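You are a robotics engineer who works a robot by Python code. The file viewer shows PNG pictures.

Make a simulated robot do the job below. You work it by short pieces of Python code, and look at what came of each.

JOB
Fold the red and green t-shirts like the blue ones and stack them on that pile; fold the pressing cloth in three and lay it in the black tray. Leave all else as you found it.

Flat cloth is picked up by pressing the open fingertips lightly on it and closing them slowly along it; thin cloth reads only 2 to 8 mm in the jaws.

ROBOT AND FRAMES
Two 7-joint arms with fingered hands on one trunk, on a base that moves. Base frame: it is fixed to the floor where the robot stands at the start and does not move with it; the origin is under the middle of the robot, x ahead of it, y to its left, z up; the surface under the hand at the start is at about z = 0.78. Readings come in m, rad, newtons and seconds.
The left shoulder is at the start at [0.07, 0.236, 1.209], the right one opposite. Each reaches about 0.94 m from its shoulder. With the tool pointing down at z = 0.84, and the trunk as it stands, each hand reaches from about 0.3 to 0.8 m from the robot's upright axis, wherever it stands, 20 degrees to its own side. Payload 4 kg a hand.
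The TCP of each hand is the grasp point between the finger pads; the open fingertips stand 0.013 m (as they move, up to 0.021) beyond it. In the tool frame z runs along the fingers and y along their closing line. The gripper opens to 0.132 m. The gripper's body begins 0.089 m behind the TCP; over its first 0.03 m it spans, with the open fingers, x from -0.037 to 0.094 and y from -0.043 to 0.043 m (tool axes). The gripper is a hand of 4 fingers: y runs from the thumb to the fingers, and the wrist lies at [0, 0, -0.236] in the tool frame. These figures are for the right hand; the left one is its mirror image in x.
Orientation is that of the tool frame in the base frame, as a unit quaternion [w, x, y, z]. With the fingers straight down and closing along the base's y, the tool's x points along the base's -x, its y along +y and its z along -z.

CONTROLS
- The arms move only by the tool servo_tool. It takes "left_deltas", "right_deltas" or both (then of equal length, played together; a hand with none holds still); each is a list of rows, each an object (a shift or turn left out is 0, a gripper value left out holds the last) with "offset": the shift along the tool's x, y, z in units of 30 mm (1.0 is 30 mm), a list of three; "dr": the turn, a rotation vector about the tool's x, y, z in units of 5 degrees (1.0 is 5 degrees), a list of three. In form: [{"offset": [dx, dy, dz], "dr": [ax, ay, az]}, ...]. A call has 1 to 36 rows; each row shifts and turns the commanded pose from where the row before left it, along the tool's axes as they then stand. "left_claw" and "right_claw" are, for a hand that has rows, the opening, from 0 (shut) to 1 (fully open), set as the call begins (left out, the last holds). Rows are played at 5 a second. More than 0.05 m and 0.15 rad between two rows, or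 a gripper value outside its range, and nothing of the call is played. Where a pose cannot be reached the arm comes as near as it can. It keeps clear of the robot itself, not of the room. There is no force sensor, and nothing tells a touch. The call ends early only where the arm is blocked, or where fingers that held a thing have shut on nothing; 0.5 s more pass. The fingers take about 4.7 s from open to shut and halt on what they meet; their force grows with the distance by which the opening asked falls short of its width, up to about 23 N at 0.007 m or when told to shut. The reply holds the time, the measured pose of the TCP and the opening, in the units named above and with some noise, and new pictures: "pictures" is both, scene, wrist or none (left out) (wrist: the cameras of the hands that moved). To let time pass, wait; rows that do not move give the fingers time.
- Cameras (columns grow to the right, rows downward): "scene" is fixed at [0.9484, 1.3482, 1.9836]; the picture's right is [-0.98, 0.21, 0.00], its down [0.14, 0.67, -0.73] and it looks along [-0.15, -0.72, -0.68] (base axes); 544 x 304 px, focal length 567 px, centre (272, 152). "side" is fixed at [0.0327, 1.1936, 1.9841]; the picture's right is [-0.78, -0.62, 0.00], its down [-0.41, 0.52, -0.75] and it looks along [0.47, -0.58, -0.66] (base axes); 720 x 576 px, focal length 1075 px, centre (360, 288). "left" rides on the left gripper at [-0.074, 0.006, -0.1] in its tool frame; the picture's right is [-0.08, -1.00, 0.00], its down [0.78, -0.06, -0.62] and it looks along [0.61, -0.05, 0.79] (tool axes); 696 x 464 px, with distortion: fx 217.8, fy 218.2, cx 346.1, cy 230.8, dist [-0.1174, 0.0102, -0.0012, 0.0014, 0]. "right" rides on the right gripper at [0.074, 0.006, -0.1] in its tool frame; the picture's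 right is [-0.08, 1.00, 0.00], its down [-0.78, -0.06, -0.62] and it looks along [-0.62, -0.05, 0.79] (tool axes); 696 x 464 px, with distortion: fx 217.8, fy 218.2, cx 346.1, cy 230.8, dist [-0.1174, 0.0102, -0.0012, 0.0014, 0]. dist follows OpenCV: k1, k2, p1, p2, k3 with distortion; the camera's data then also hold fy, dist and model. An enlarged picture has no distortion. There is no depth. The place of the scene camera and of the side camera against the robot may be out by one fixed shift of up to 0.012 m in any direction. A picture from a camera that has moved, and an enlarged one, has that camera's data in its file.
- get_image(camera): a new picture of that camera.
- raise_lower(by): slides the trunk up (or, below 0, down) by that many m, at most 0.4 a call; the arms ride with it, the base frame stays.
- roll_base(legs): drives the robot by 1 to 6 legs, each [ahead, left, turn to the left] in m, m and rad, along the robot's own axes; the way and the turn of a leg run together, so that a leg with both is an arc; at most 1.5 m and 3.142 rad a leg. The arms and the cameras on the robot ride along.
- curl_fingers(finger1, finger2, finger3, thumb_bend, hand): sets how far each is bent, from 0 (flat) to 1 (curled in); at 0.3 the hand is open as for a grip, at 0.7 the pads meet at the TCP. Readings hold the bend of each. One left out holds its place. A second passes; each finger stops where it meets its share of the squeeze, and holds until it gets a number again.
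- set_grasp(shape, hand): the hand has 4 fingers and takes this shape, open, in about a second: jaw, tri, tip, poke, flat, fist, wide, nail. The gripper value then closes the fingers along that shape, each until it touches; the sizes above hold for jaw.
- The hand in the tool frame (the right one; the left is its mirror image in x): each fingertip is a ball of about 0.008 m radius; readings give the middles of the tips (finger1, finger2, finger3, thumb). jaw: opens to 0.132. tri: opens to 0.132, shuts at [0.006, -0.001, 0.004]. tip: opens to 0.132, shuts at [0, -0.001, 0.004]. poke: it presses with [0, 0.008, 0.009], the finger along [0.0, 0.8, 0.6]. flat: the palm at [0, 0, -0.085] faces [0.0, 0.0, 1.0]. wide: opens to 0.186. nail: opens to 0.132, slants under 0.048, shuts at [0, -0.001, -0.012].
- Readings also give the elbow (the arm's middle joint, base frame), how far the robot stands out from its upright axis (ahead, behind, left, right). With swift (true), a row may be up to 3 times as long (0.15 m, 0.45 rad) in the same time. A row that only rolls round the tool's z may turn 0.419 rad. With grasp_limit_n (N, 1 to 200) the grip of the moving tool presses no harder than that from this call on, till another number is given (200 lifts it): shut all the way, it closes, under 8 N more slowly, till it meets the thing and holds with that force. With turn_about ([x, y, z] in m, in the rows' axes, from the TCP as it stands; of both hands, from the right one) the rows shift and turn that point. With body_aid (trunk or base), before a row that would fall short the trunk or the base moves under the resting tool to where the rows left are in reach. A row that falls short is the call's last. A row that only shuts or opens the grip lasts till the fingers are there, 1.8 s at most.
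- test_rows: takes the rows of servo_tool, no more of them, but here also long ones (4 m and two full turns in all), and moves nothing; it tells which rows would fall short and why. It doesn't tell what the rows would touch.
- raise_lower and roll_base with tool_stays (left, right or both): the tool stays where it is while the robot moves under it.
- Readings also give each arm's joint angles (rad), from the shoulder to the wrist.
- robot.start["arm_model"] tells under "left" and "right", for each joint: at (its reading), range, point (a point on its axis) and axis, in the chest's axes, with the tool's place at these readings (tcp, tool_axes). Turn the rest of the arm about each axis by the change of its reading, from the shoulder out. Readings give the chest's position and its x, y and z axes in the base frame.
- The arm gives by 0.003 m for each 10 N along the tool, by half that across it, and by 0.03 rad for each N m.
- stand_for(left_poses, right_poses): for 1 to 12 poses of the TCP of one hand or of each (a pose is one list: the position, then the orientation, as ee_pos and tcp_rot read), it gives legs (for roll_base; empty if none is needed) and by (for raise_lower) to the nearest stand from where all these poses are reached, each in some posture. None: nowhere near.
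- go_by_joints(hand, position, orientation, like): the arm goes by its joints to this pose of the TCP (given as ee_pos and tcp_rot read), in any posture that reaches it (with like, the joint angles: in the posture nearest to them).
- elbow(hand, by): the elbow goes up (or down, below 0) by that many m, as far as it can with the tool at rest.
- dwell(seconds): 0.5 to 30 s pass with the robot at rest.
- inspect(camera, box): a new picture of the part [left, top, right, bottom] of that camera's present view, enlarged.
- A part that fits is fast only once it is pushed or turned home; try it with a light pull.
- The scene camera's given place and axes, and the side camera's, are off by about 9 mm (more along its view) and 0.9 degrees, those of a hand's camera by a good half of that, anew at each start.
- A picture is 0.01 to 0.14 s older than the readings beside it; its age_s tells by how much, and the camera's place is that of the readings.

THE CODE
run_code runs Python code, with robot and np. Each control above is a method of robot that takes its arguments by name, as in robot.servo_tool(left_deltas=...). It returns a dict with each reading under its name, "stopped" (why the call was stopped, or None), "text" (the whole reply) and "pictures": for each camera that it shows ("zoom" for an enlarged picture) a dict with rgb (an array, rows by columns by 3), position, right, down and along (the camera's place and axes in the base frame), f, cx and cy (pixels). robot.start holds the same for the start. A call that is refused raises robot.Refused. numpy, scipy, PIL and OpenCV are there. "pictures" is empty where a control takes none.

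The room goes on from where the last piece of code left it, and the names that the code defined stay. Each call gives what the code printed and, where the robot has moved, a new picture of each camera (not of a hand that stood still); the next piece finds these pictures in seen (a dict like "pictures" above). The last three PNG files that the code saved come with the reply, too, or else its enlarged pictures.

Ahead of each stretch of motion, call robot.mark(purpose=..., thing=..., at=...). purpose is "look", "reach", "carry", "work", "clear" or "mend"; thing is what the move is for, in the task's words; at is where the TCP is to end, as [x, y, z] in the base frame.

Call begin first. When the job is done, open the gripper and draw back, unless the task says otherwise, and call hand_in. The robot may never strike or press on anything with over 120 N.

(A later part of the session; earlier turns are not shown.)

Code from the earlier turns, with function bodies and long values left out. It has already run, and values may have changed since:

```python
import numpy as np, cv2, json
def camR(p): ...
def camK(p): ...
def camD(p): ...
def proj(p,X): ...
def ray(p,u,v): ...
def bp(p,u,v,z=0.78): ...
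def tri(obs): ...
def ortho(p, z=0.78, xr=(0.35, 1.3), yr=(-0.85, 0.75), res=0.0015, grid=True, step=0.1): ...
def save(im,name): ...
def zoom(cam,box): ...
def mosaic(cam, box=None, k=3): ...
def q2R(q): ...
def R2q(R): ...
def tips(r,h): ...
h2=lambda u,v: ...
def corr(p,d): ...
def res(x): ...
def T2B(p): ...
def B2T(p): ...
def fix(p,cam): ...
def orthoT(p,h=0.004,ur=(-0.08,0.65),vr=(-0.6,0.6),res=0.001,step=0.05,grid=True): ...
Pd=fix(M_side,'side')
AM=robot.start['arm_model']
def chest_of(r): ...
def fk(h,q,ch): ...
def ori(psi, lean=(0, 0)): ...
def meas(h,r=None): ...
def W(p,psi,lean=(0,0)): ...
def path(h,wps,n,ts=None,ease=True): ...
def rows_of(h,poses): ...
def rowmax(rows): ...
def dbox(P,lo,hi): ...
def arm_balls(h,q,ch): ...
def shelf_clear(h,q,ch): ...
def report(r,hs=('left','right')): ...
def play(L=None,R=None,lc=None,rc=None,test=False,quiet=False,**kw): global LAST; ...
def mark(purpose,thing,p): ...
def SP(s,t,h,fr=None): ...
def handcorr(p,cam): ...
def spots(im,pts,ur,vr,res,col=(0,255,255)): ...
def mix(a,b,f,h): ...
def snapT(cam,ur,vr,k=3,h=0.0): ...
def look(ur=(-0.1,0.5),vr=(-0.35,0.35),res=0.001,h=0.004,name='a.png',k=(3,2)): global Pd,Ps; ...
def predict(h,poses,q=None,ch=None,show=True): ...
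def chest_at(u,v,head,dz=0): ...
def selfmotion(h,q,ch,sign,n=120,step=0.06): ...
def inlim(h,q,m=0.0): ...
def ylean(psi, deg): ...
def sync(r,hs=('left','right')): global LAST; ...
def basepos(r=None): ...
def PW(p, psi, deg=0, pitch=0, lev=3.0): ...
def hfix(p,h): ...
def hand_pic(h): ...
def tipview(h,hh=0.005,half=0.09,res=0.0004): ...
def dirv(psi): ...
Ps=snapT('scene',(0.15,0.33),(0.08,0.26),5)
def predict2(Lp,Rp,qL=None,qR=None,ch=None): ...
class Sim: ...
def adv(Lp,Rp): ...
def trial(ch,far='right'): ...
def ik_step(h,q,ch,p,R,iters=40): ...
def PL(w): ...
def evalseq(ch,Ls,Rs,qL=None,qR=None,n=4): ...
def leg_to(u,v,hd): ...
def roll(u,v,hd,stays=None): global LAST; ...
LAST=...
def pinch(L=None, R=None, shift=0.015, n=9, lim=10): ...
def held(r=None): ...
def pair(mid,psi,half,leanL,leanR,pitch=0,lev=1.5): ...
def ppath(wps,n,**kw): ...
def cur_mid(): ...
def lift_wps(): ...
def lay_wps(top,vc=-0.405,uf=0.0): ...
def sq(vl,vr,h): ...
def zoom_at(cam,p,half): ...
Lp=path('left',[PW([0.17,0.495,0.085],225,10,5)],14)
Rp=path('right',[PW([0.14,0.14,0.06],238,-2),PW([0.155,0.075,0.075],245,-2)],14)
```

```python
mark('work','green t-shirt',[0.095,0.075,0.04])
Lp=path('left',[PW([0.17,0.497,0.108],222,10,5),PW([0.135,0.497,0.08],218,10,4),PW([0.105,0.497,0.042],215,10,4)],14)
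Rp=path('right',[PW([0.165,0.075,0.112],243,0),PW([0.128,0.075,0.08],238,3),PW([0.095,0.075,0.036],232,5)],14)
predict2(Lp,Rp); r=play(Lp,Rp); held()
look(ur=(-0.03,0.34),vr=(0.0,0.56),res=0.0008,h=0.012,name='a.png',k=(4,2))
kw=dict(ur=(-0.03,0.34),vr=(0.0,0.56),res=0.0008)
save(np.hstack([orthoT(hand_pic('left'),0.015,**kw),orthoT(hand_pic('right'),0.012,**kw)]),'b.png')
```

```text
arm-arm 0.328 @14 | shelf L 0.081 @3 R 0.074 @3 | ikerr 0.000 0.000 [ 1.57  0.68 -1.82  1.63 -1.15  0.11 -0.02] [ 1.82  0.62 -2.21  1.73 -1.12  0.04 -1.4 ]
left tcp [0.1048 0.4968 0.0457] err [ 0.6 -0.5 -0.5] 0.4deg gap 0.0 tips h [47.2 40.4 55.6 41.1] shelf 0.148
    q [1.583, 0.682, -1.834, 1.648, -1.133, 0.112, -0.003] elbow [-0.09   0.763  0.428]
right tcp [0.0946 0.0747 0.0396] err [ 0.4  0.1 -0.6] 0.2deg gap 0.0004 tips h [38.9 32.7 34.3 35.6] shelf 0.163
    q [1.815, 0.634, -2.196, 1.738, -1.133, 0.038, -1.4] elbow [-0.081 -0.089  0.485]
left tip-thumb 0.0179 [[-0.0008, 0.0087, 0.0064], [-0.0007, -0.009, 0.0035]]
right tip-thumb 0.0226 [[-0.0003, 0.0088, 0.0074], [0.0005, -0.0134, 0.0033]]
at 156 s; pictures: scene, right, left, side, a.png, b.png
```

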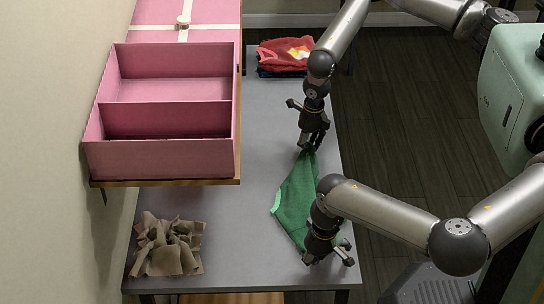

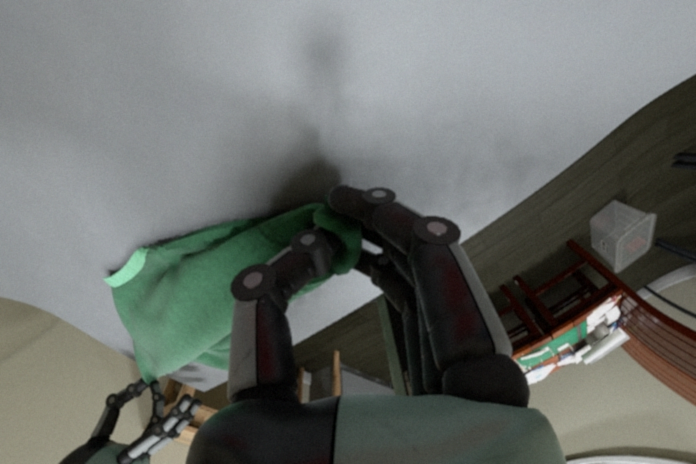

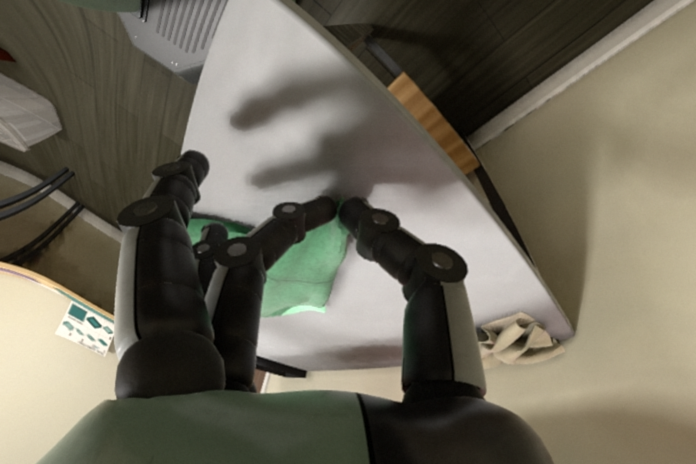

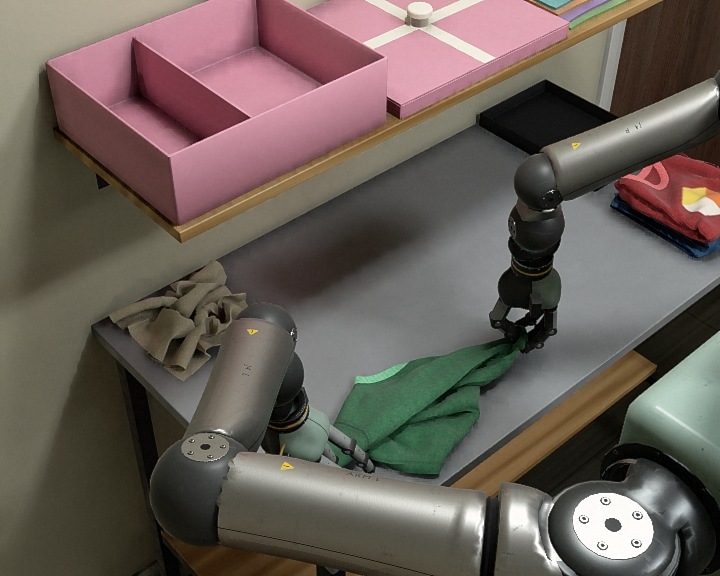

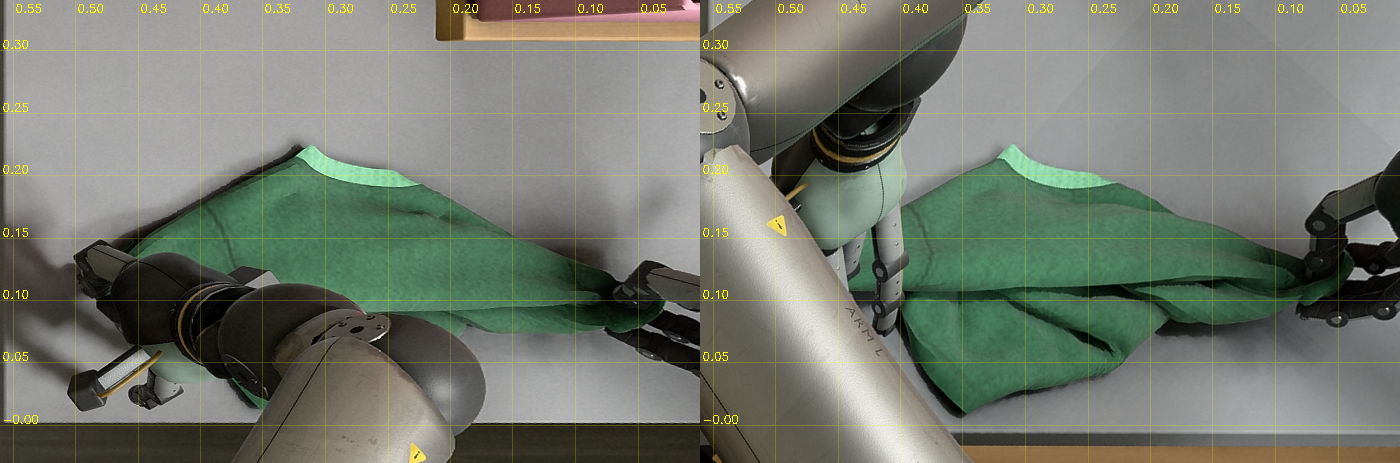

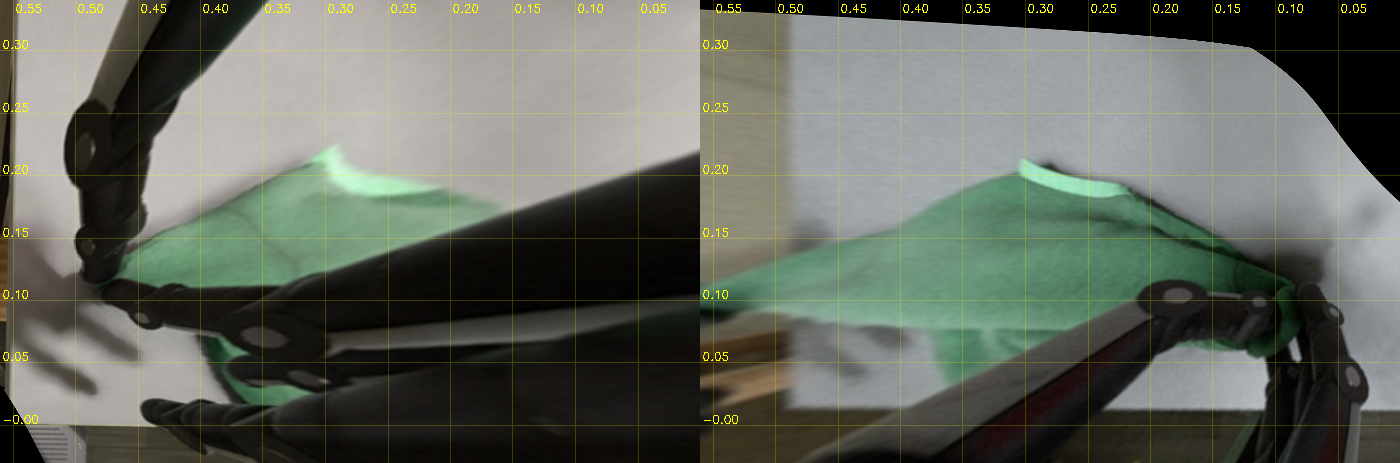

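```python
mark('reach','green t-shirt',[0.16,0.39,0.07])
Lp=path('left',[PW([0.105,0.503,0.040],214,9,4),PW([0.11,0.505,0.062],212,7,3),PW([0.135,0.46,0.085],208,3,2),PW([0.16,0.40,0.085],204,0,0)],16,ts=[0,5,8,12,16],ease=False)
Rp=path('right',[PW([0.093,0.066,0.033],230,4),PW([0.095,0.06,0.06],222,3),PW([0.115,0.09,0.08],190,1),PW([0.135,0.135,0.075],160,0)],16,ts=[0,5,8,12,16],ease=False)
predict2(Lp,Rp); print(rowmax(rows_of('right',Rp)))
r=play(Lp,Rp,lc=0.042,rc=0.042)
kw=dict(ur=(-0.03,0.28),vr=(0.0,0.56),res=0.0008)
save(np.hstack([orthoT(hand_pic('left'),0.012,**kw),orthoT(hand_pic('right'),0.010,**kw)]),'b.png')
save(zoom('right',[170,60,520,293])['rgb'],'a.png'); save(zoom('left',[170,60,520,293])['rgb'],'c.png')
```

```text
arm-arm 0.133 @16 | shelf L 0.079 @16 R 0.104 @16 | ikerr 0.000 0.000 [ 1.71  0.17 -1.95  1.19 -1.3   0.31 -0.13] [ 1.74  0.52 -1.98  1.47 -1.28  0.22 -0.27]
(np.float64(0.01406205949657849), np.float64(0.1398916697145547))
left tcp [0.1603 0.4005 0.0888] err [ 1.   0.8 -0.4] 0.3deg gap 0.0422 tips h [106.7  84.8 107.5  84.9] shelf 0.081
    q [1.749, 0.169, -2.014, 1.229, -1.236, 0.353, -0.089] elbow [-0.033  0.599  0.482]
right tcp [0.1349 0.135  0.0783] err [ 0.6 -0.3 -0.9] 0.3deg gap 0.0418 tips h [74.8 74.8 74.3 72.7] shelf 0.107
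    q [1.772, 0.518, -2.033, 1.496, -1.23, 0.244, -0.241] elbow [-0.06  -0.051  0.483]
at 160 s; pictures: scene, right, left, side, b.png, a.png, c.png
```

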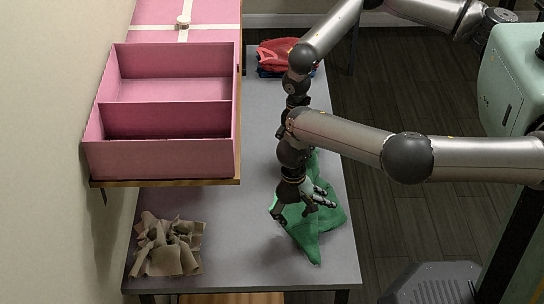

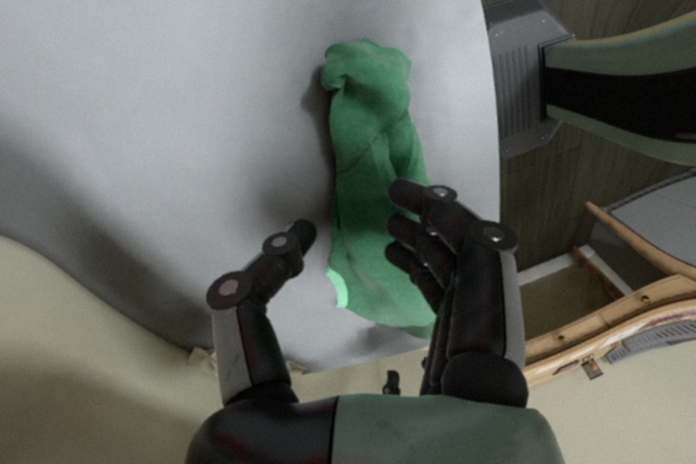

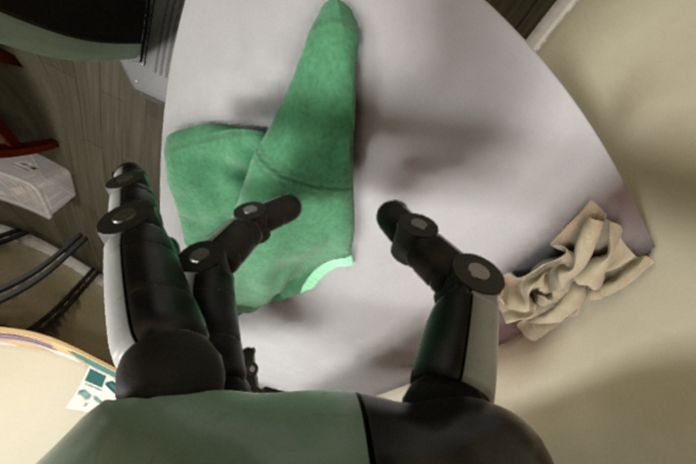

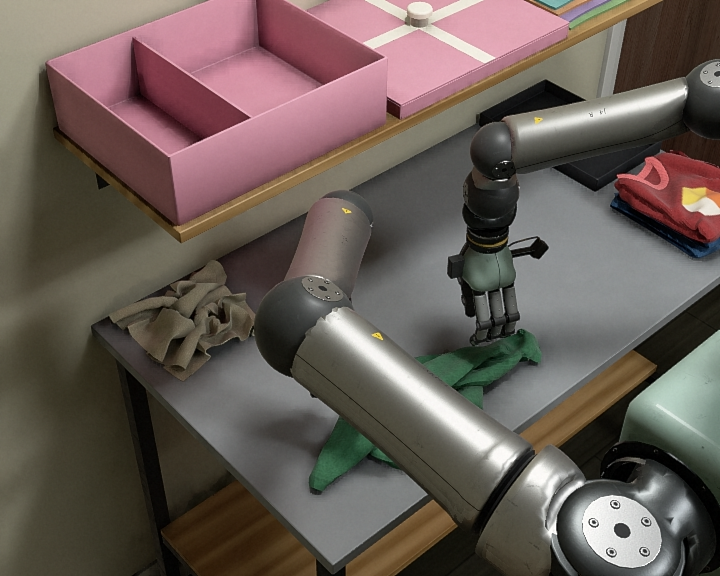

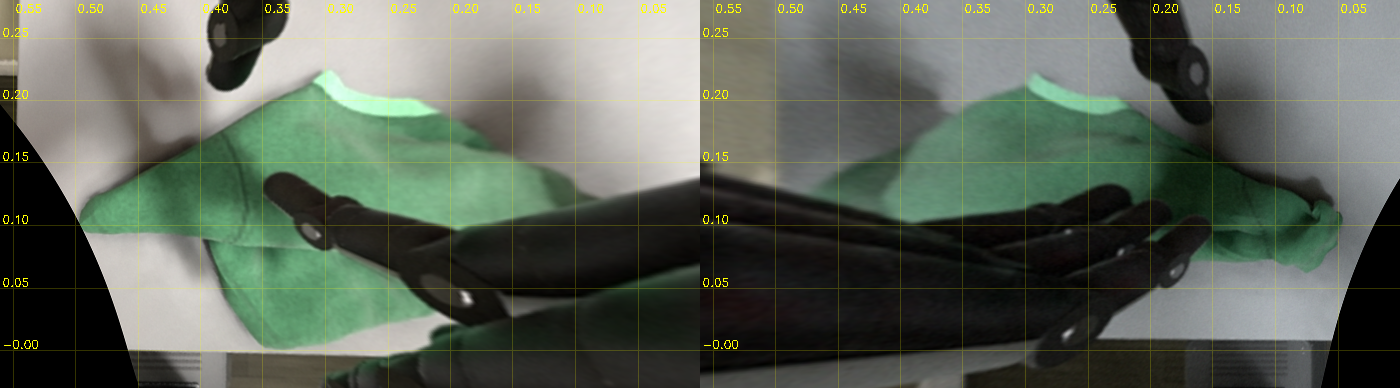

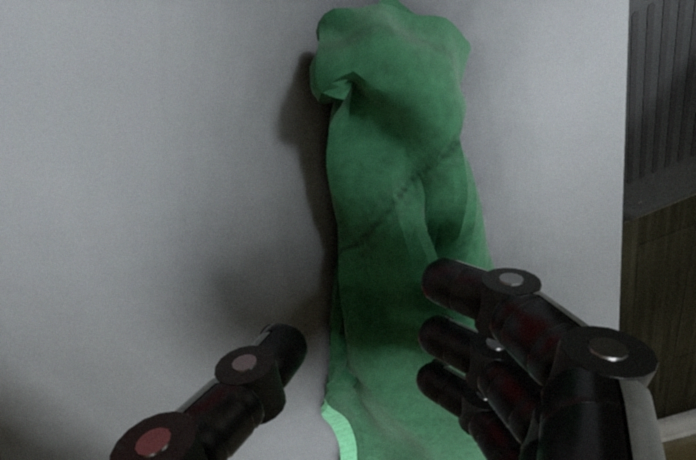

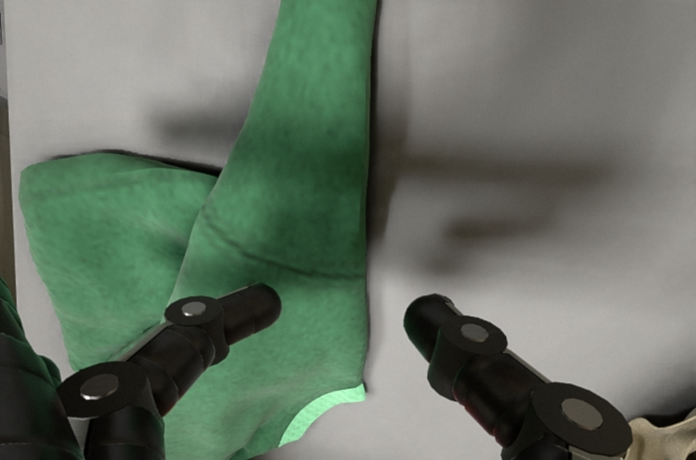

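```python
import inspect as _i
look(ur=(-0.1,0.6),vr=(-0.1,0.6),res=0.001,h=0.004,name='a.png')
save(robot.get_image(camera='side')['pictures']['side']['rgb'],'b.png')
kw=dict(ur=(-0.05,0.35),vr=(0.0,0.55),res=0.0007)
save(np.hstack([orthoT(hand_pic('left'),0.006,**kw),orthoT(hand_pic('right'),0.006,**kw)]),'c.png')
print(basepos()); report(LAST)
```

```text
[-0.4437  0.3286  0.4064]
left tcp [0.1603 0.4005 0.0888] err [ 1.   0.8 -0.4] 0.3deg gap 0.0422 tips h [106.7  84.8 107.5  84.9] shelf 0.081
    q [1.749, 0.169, -2.014, 1.229, -1.236, 0.353, -0.089] elbow [-0.033  0.599  0.482]
right tcp [0.1349 0.135  0.0783] err [ 0.6 -0.3 -0.9] 0.3deg gap 0.0418 tips h [74.8 74.8 74.3 72.7] shelf 0.107
    q [1.772, 0.518, -2.033, 1.496, -1.23, 0.244, -0.241] elbow [-0.06  -0.051  0.483]
at 160 s; pictures: a.png, b.png, c.png
```

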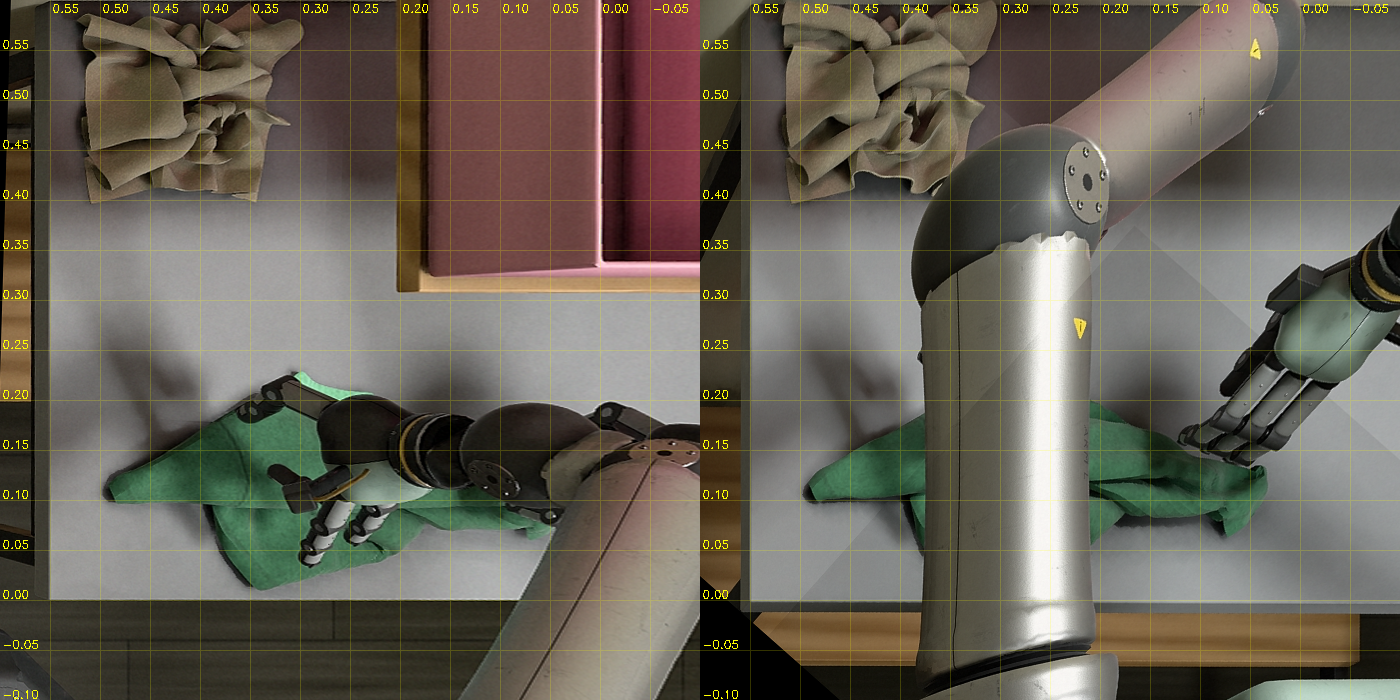

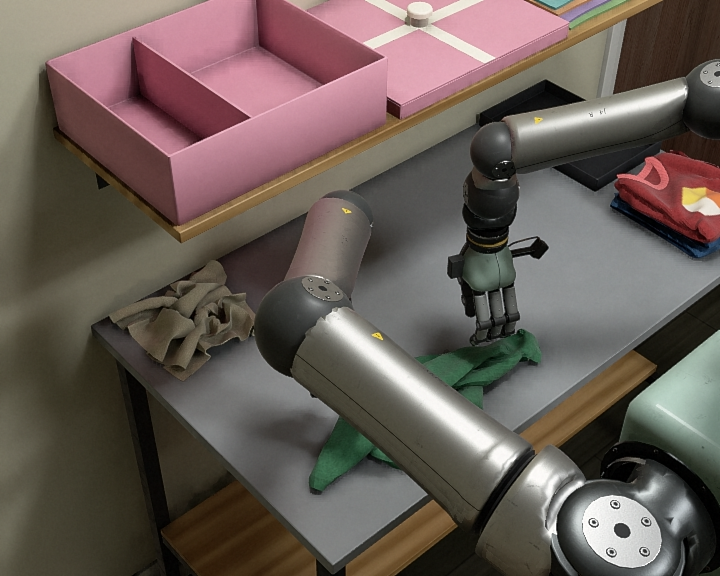

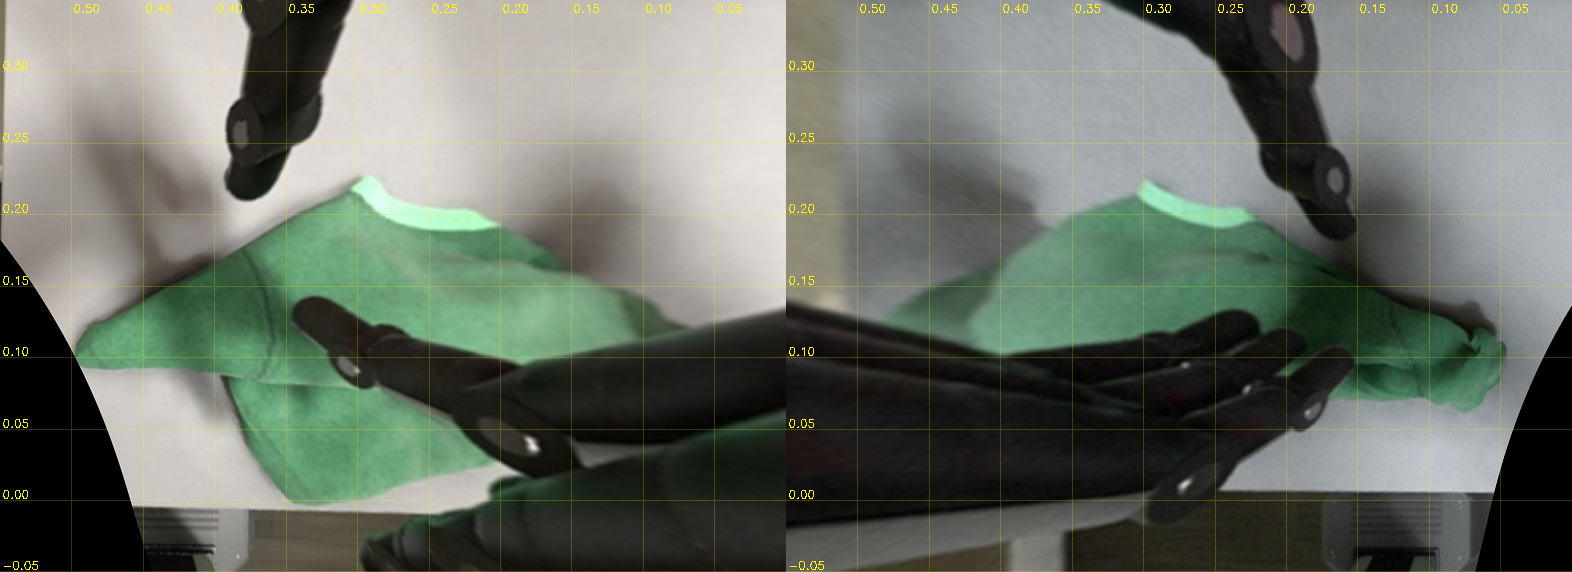

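```python
a=robot.inspect(camera='left',box=[230,60,600,400])['pictures']['zoom']['rgb']
b=robot.inspect(camera='right',box=[100,60,470,400])['pictures']['zoom']['rgb']
save(a,'a.png'); save(b,'b.png')
z=zoom_at('scene',(0.11,0.38,0.0),0.15) if False else None
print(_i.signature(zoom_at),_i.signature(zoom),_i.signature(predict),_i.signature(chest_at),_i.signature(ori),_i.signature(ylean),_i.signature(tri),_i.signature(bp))
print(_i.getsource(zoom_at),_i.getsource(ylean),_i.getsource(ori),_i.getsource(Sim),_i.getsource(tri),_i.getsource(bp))
print(np.array(AM['left']['range']).round(2).tolist(),np.array(AM['right']['range']).round(2).tolist())
```

```text
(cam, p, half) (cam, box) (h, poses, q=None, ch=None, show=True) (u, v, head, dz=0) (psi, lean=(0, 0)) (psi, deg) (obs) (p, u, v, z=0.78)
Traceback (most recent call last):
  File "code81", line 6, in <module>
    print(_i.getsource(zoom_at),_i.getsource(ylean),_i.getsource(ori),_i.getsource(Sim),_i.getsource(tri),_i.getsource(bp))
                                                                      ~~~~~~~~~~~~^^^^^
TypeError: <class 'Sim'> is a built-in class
at 160 s; pictures: a.png, b.png
```

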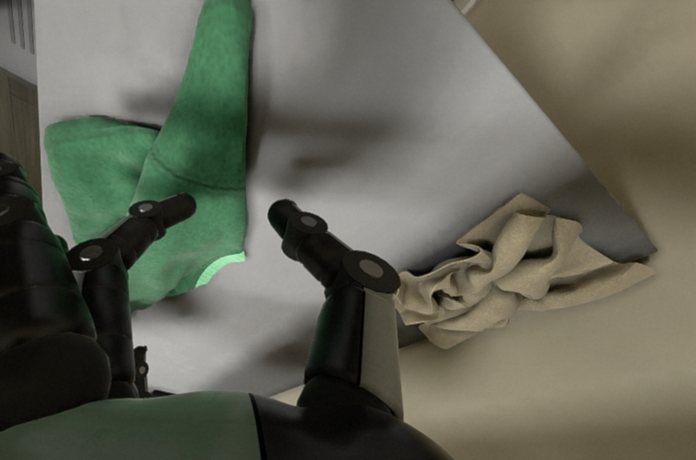

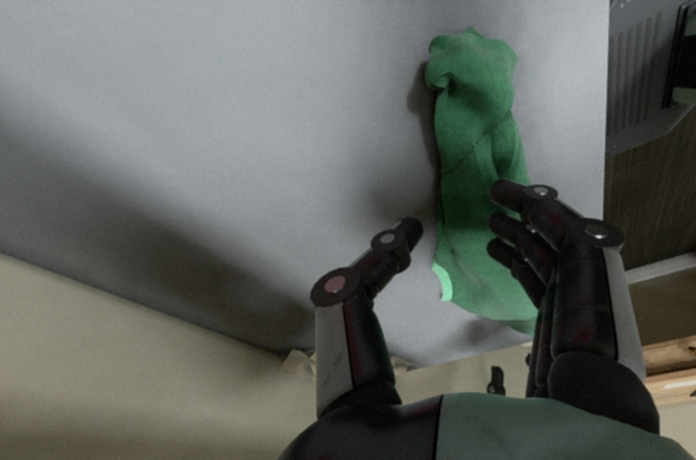

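```python
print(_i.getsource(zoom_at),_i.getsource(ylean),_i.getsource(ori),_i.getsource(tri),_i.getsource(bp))
print(np.array(AM['left']['range']).round(2).tolist(),np.array(AM['right']['range']).round(2).tolist())
z=robot.inspect(camera='side',box=[410,300,560,420])['pictures']['zoom']; save(z['rgb'],'a.png'); Zs=fix(z,'side')
z=robot.inspect(camera='right',box=[380,70,560,270])['pictures']['zoom']; save(np.clip(z['rgb']*1.6,0,255).astype(np.uint8),'b.png'); Zr=z
kw=dict(ur=(0.03,0.23),vr=(0.02,0.26),res=0.0004)
save(np.hstack([orthoT(Zs,0.012,**kw),np.clip(orthoT(hand_pic('right'),0.012,**kw)*1.4,0,255).astype(np.uint8)]),'c.png')
```

```text
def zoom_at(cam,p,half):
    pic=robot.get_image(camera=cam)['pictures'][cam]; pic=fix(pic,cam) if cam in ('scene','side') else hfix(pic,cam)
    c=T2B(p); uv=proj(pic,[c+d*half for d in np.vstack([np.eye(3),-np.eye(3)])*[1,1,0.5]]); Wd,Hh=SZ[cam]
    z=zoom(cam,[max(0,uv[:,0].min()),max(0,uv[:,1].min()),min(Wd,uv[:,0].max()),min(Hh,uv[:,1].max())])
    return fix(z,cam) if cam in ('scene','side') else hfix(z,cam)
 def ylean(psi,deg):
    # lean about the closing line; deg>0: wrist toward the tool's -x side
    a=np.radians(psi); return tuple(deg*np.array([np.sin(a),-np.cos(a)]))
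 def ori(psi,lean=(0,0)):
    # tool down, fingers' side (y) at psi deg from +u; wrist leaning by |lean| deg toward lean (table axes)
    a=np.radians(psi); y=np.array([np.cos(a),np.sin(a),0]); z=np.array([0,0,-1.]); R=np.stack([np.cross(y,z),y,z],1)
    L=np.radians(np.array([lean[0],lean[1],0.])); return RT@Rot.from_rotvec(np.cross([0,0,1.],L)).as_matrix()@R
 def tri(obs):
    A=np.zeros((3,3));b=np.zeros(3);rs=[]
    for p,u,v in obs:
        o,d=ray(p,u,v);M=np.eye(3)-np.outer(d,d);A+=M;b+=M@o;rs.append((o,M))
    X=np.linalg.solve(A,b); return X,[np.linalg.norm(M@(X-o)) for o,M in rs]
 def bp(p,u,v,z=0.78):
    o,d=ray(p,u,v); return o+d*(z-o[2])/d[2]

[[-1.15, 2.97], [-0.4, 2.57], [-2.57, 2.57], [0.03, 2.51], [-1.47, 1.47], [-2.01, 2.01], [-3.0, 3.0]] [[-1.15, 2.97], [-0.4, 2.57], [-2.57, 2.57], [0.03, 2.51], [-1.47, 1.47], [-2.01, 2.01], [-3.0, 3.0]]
at 160 s; pictures: a.png, b.png, c.png
```

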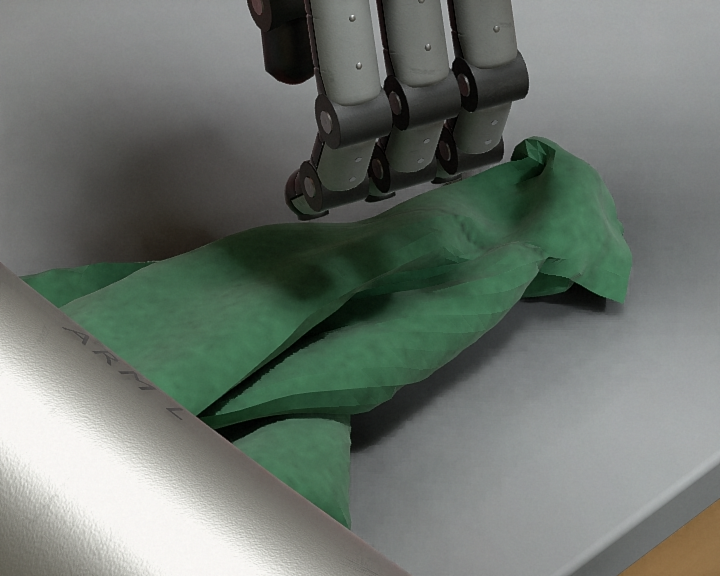

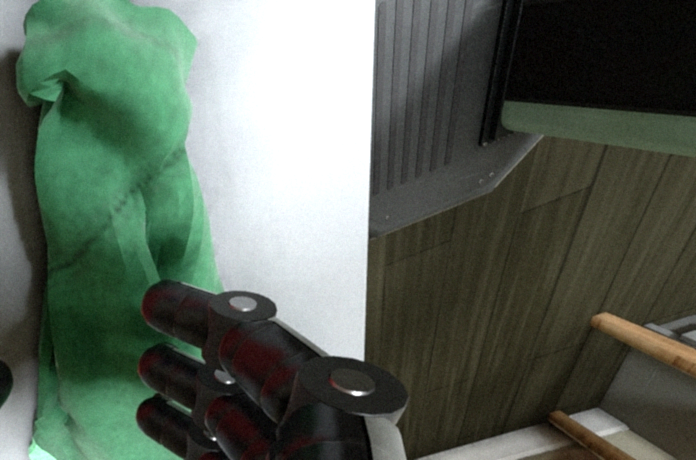

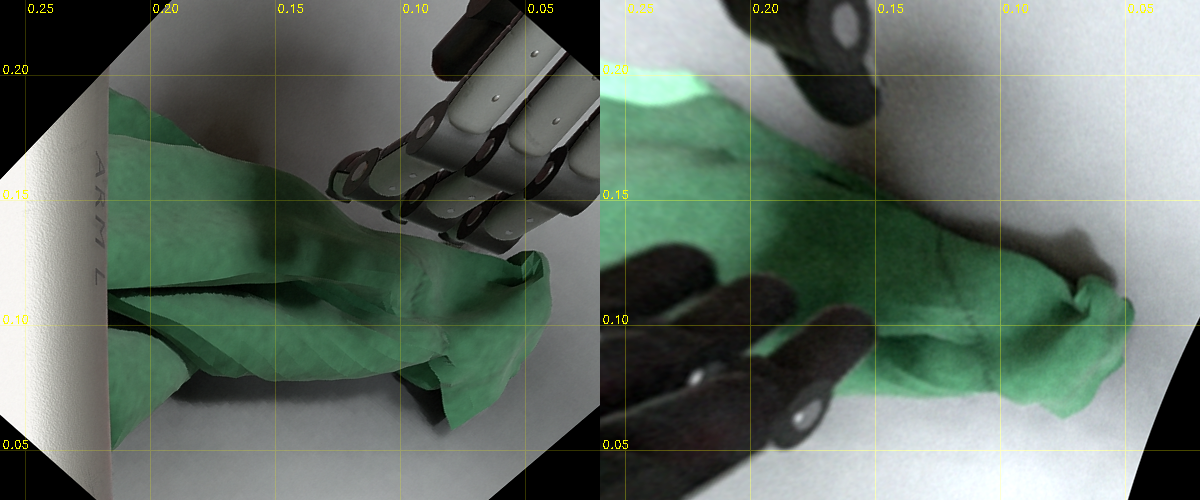

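```python
pL=np.array([0.174,0.379,0.0140]); psL=207
pR=np.array([0.151,0.148,0.0120]); psR=151
mark('reach','green t-shirt shoulders',pL)
LAST=robot.set_grasp(shape='jaw',hand='left')
Lp=path('left',[PW(pL+[0,0,0.035],psL,0,lev=2),PW(pL,psL,0,lev=2)],14,ts=[0,1.3,2])
Rp=path('right',[PW(pR+[0,0,0.035],psR,0,lev=6),PW(pR,psR,0,lev=6)],14,ts=[0,1.3,2])
predict2(Lp,Rp)
r=play(Lp,Rp,lc=0.042,rc=0.042)
save(np.hstack([tipview('left',0.005),tipview('right',0.01)]),'a.png')
```

```text
arm-arm 0.105 @8 | shelf L 0.075 @5 R 0.080 @11 | ikerr 0.000 0.000 [ 1.61  0.05 -2.08  1.02 -1.15  0.32 -0.08] [ 1.63  0.41 -2.05  1.26 -1.17  0.29 -0.19]
left tcp [0.1746 0.3787 0.022 ] err [1.3 0.1 3.8] 0.5deg gap 0.0418 tips h [19.3 18.6 18.2 16.2] shelf 0.081
    q [1.613, 0.051, -2.063, 1.019, -1.164, 0.325, -0.087] elbow [-0.028  0.558  0.433]
right tcp [0.1517 0.1477 0.0185] err [ 1.2 -0.5  2.2] 0.2deg gap 0.042 tips h [16.7 16.7 16.1 12.5] shelf 0.082
    q [1.627, 0.422, -2.035, 1.265, -1.178, 0.279, -0.19] elbow [-0.043 -0.019  0.438]
at 165 s; pictures: scene, right, left, side, a.png
```

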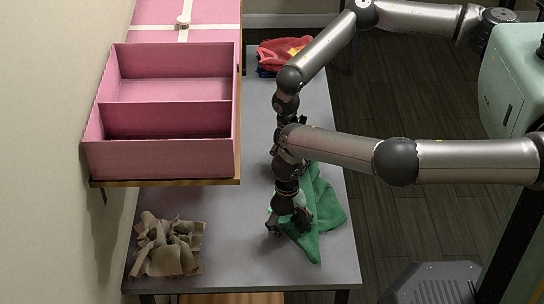

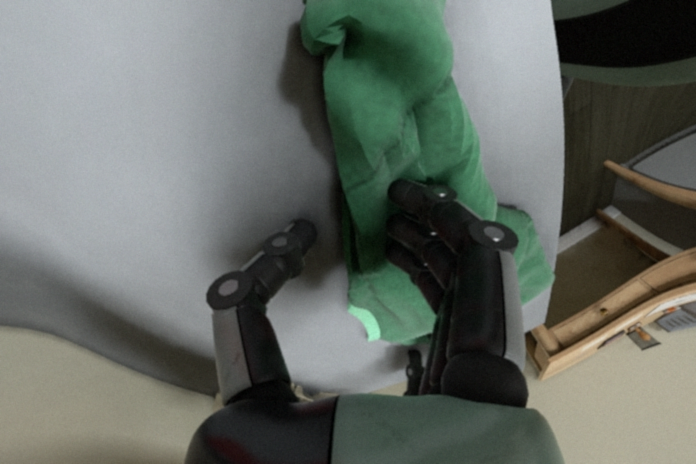

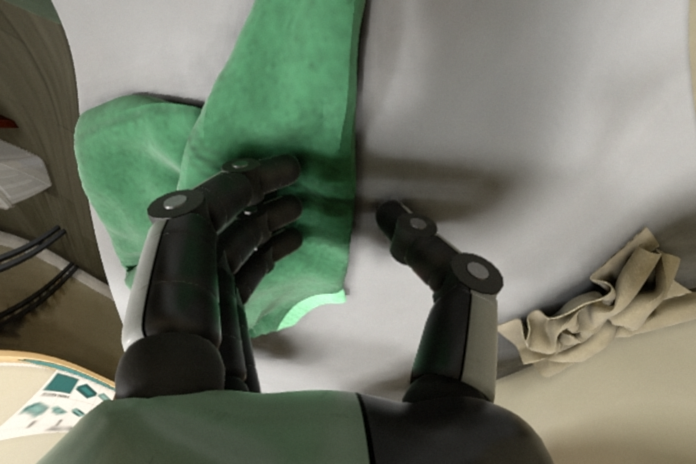

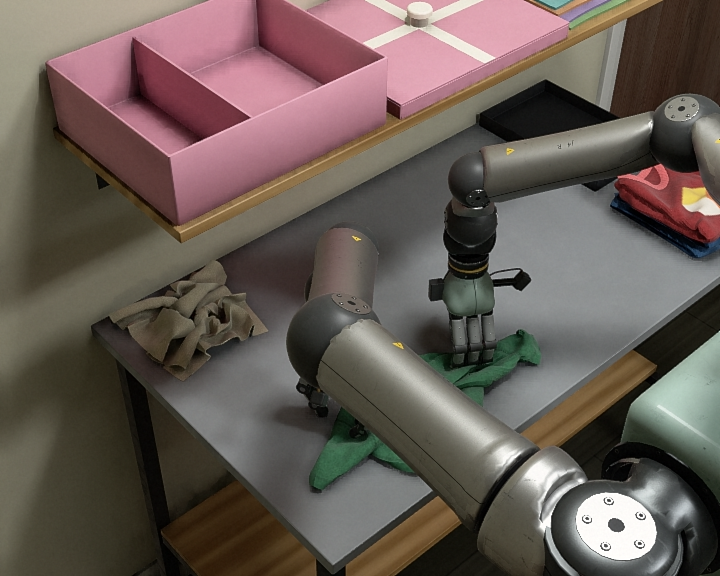

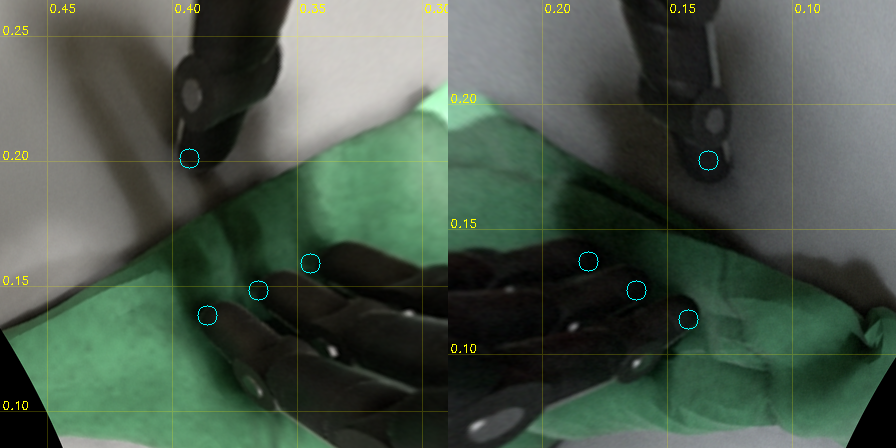

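```python
mark('work','green t-shirt shoulders',pL)
pinch(L=(pL,psL,0,4,0.015),R=(pR+[0,0,-0.0005],psR,0,8,0.015),n=10,lim=14)
mark('carry','green t-shirt',[0.10,0.39,0.12])
Lp=path('left',[PW([0.158,0.373,0.05],203,0,lev=2),PW([0.125,0.376,0.14],194,0,lev=2)],7)
Rp=path('right',[PW([0.140,0.153,0.05],156,0,lev=4),PW([0.118,0.142,0.14],166,0,lev=2)],7)
r=play(Lp,Rp); held()
```

```text
left tcp [0.1601 0.3704 0.0225] err [ 0.1 -1.5  4.2] 0.3deg gap 0.0 tips h [16.4 17.5 16.3 16.7] shelf 0.088
    q [1.609, 0.058, -2.042, 1.051, -1.175, 0.332, -0.072] elbow [-0.027  0.56   0.432]
right tcp [0.1376 0.1564 0.02  ] err [0.  0.9 4.2] 0.2deg gap 0.0 tips h [16.2 15.4 14.2 14.5] shelf 0.088
    q [1.62, 0.429, -2.018, 1.292, -1.192, 0.297, -0.176] elbow [-0.044 -0.021  0.436]
left tip-thumb 0.0191 [[0.0001, 0.0102, 0.0058], [0.0001, -0.0089, 0.0052]]
right tip-thumb 0.0208 [[-0.001, 0.0079, 0.0058], [0.0005, -0.0127, 0.0038]]
left tcp [0.1249 0.3761 0.1444] err [0.7 0.3 0.2] 0.2deg gap 0.0 tips h [140.7 138.1 139.6 142.2] shelf 0.116
    q [1.899, 0.175, -2.011, 1.433, -1.236, 0.401, -0.084] elbow [-0.044  0.601  0.531]
right tcp [0.1178 0.1423 0.1429] err [ 0.6  0.1 -1.3] 0.3deg gap 0.0 tips h [140.7 136.4 138.4 138.9] shelf 0.123
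    q [1.939, 0.534, -2.061, 1.632, -1.264, 0.33, -0.248] elbow [-0.074 -0.057  0.531]
left tip-thumb 0.0152 [[0.0, 0.0105, 0.0067], [0.0001, -0.004, 0.0021]]
right tip-thumb 0.0203 [[-0.0005, 0.0077, 0.0068], [0.0002, -0.0123, 0.0036]]
at 170 s; pictures: scene, right, left, side
```

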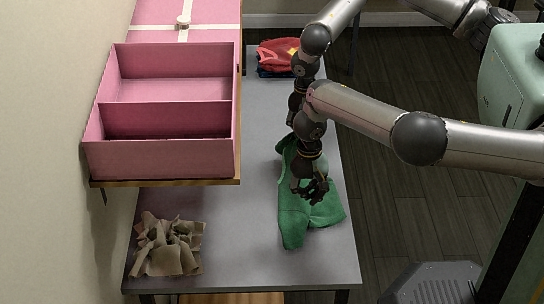

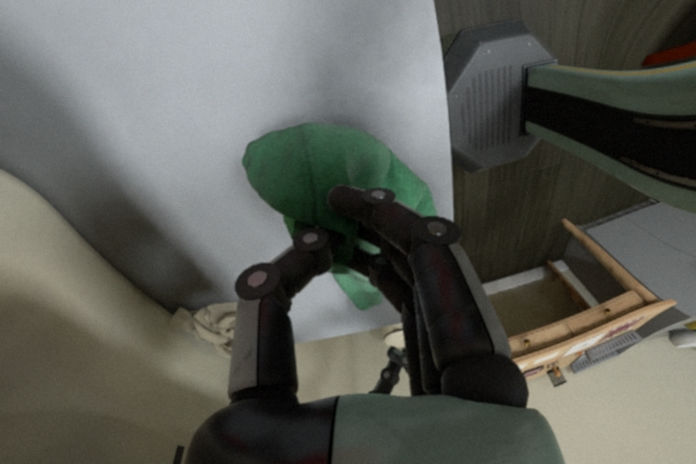

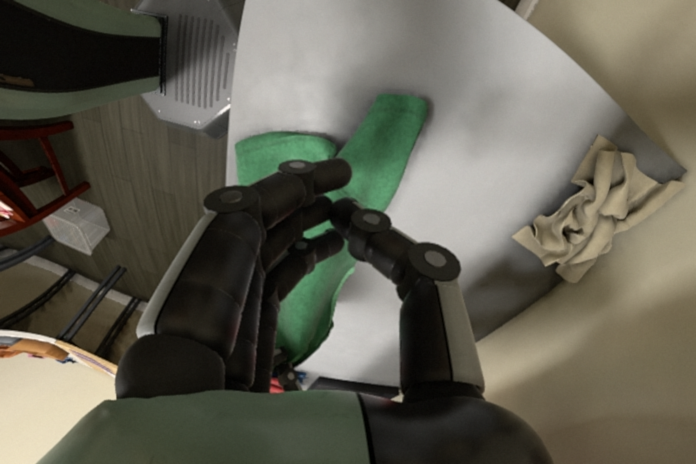

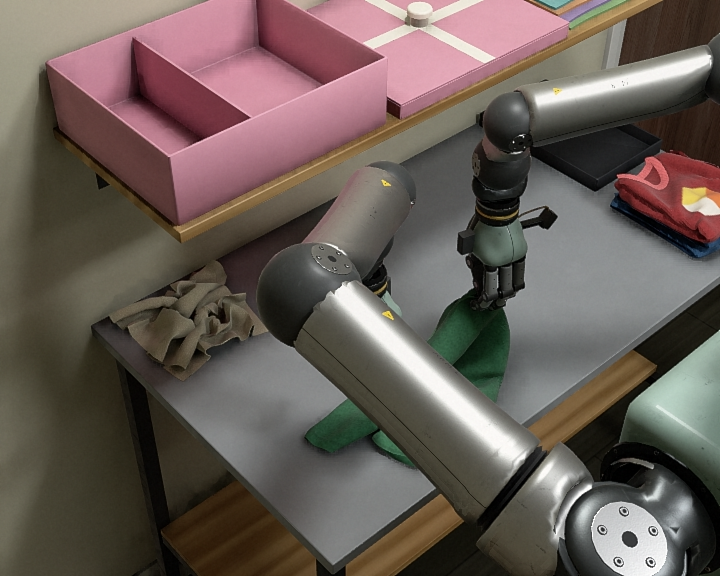

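```python
kw=dict(ur=(-0.02,0.30),vr=(0.12,0.52),res=0.0006)
Ps=snapT('scene',kw['ur'],kw['vr'],3)
save(np.hstack([orthoT(hand_pic('left'),0.006,**kw),orthoT(Ps,0.006,**kw)]),'a.png')
save(robot.inspect(camera='scene',box=[240,120,380,270])['pictures']['zoom']['rgb'],'b.png')
save(robot.inspect(camera='left',box=[200,70,500,400])['pictures']['zoom']['rgb'],'c.png')
```

```text
at 170 s; pictures: a.png, b.png, c.png
```

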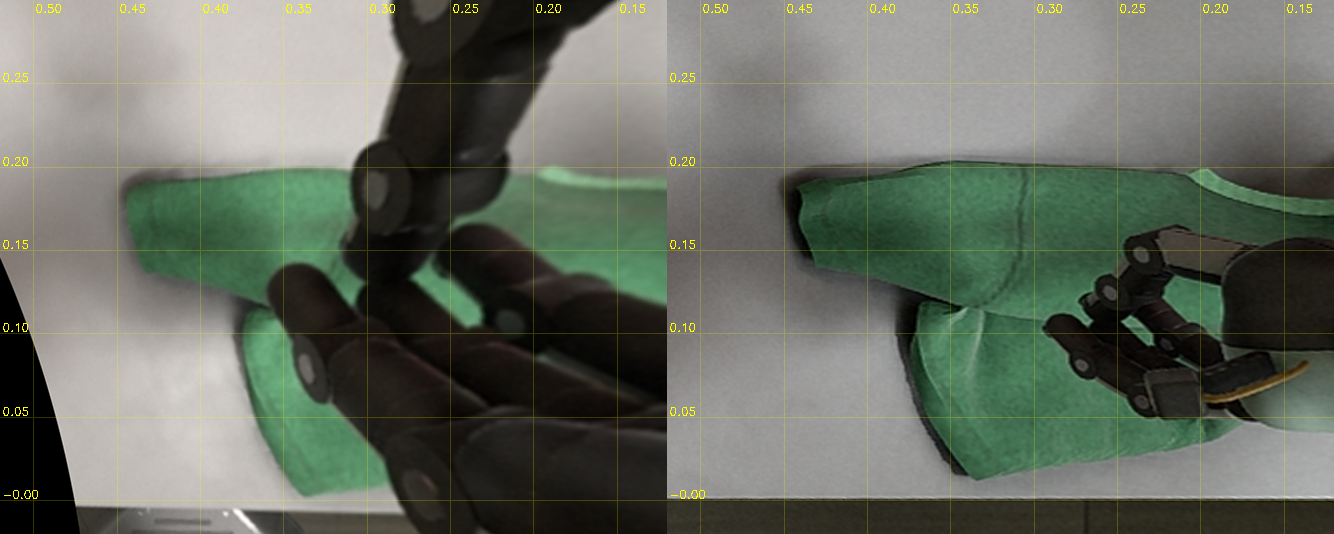

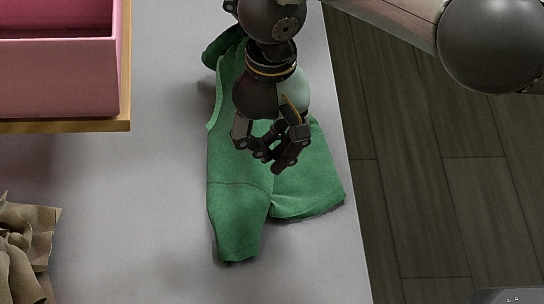

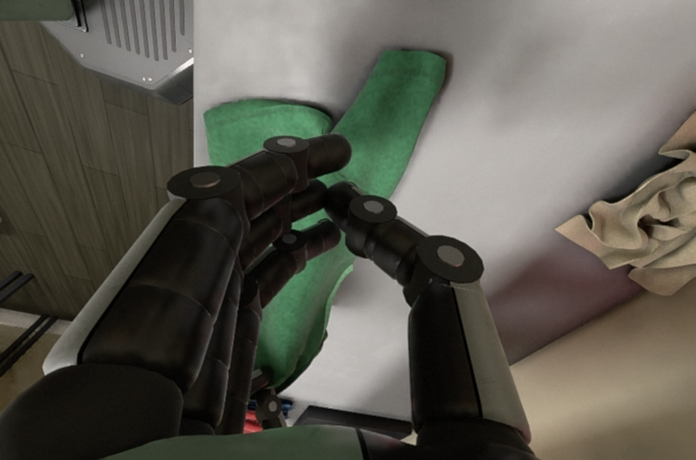

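```python
pL=np.array([0.163,0.312,0.0140]); psL=182
mark('mend','green t-shirt left shoulder',pL)
Lp=path('left',[PW(pL+[-0.005,0.01,0.045],psL+2,0,lev=2),PW(pL,psL,0,lev=2)],10,ts=[0,1.3,2])
predict2(Lp,None)
r=play(Lp,None,lc=0.042)
save(tipview('left',0.006),'a.png')
```

```text
arm-arm 0.045 @10 | shelf L 0.090 @5 R 0.123 @1 | ikerr 0.000 0.000 [ 1.64 -0.15 -2.22  0.94 -1.07  0.46 -0.37] [ 1.94  0.53 -2.06  1.63 -1.26  0.33 -0.25]
left tcp [0.1637 0.3116 0.0264] err [ 1.6 -0.4  8.2] 1.0deg gap 0.0432 tips h [22.3 21.9 24.  22.2] shelf 0.100
    q [1.651, -0.145, -2.194, 0.927, -1.089, 0.48, -0.391] elbow [-0.036  0.493  0.442]
at 173 s; pictures: scene, left, side, a.png
```

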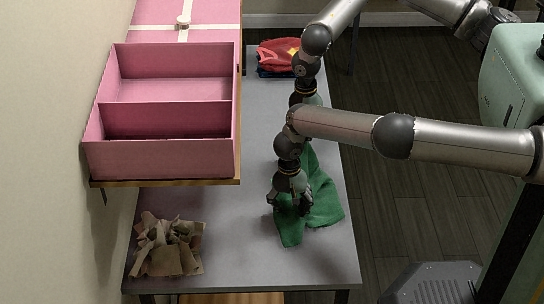

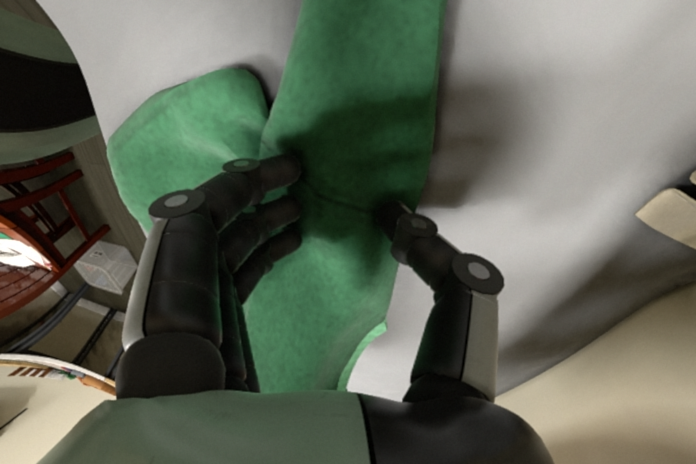

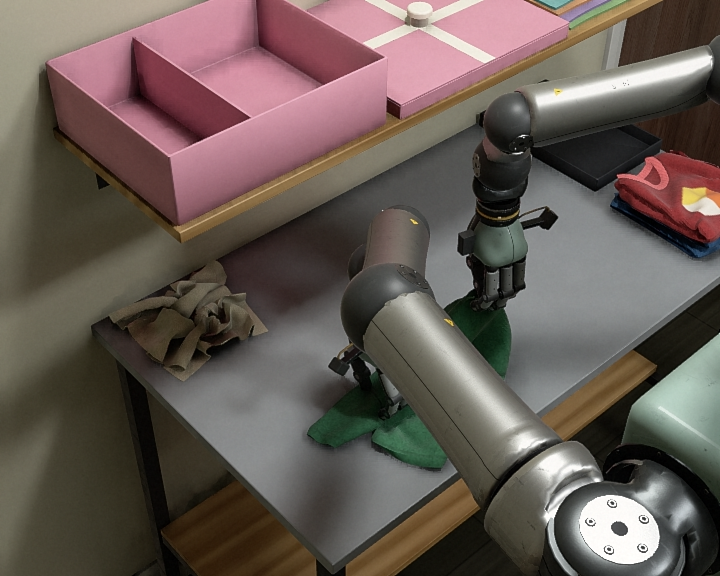

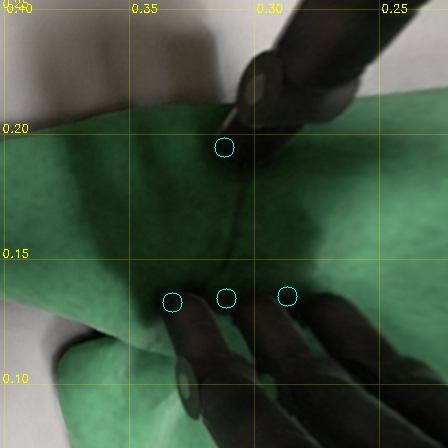

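```python
p0=pL.copy(); pL=np.array([0.189,0.320,0.0135]); psL=181
mark('mend','green t-shirt left shoulder',pL)
Lp=path('left',[PW(p0+[0.001,0,0.026],psL,0,lev=3),PW(pL+[0,0,0.028],psL,0,lev=4),PW(pL,psL,0,lev=4)],7,ts=[0,1,2,3.2])
predict2(Lp,None)
r=play(Lp,None)
save(tipview('left',0.006),'a.png')
```

```text
arm-arm 0.043 @7 | shelf L 0.067 @4 R 0.125 @1 | ikerr 0.000 0.000 [ 1.58 -0.27 -2.37  0.63 -1.08  0.69 -0.52] [ 1.94  0.53 -2.06  1.63 -1.26  0.33 -0.25]
left tcp [0.1902 0.3189 0.025 ] err [ 1.9 -1.1  7.2] 0.6deg gap 0.0422 tips h [21.8 21.3 22.5 19.9] shelf 0.077
    q [1.604, -0.253, -2.335, 0.66, -1.091, 0.677, -0.515] elbow [-0.044  0.459  0.422]
at 175 s; pictures: scene, left, side, a.png
```

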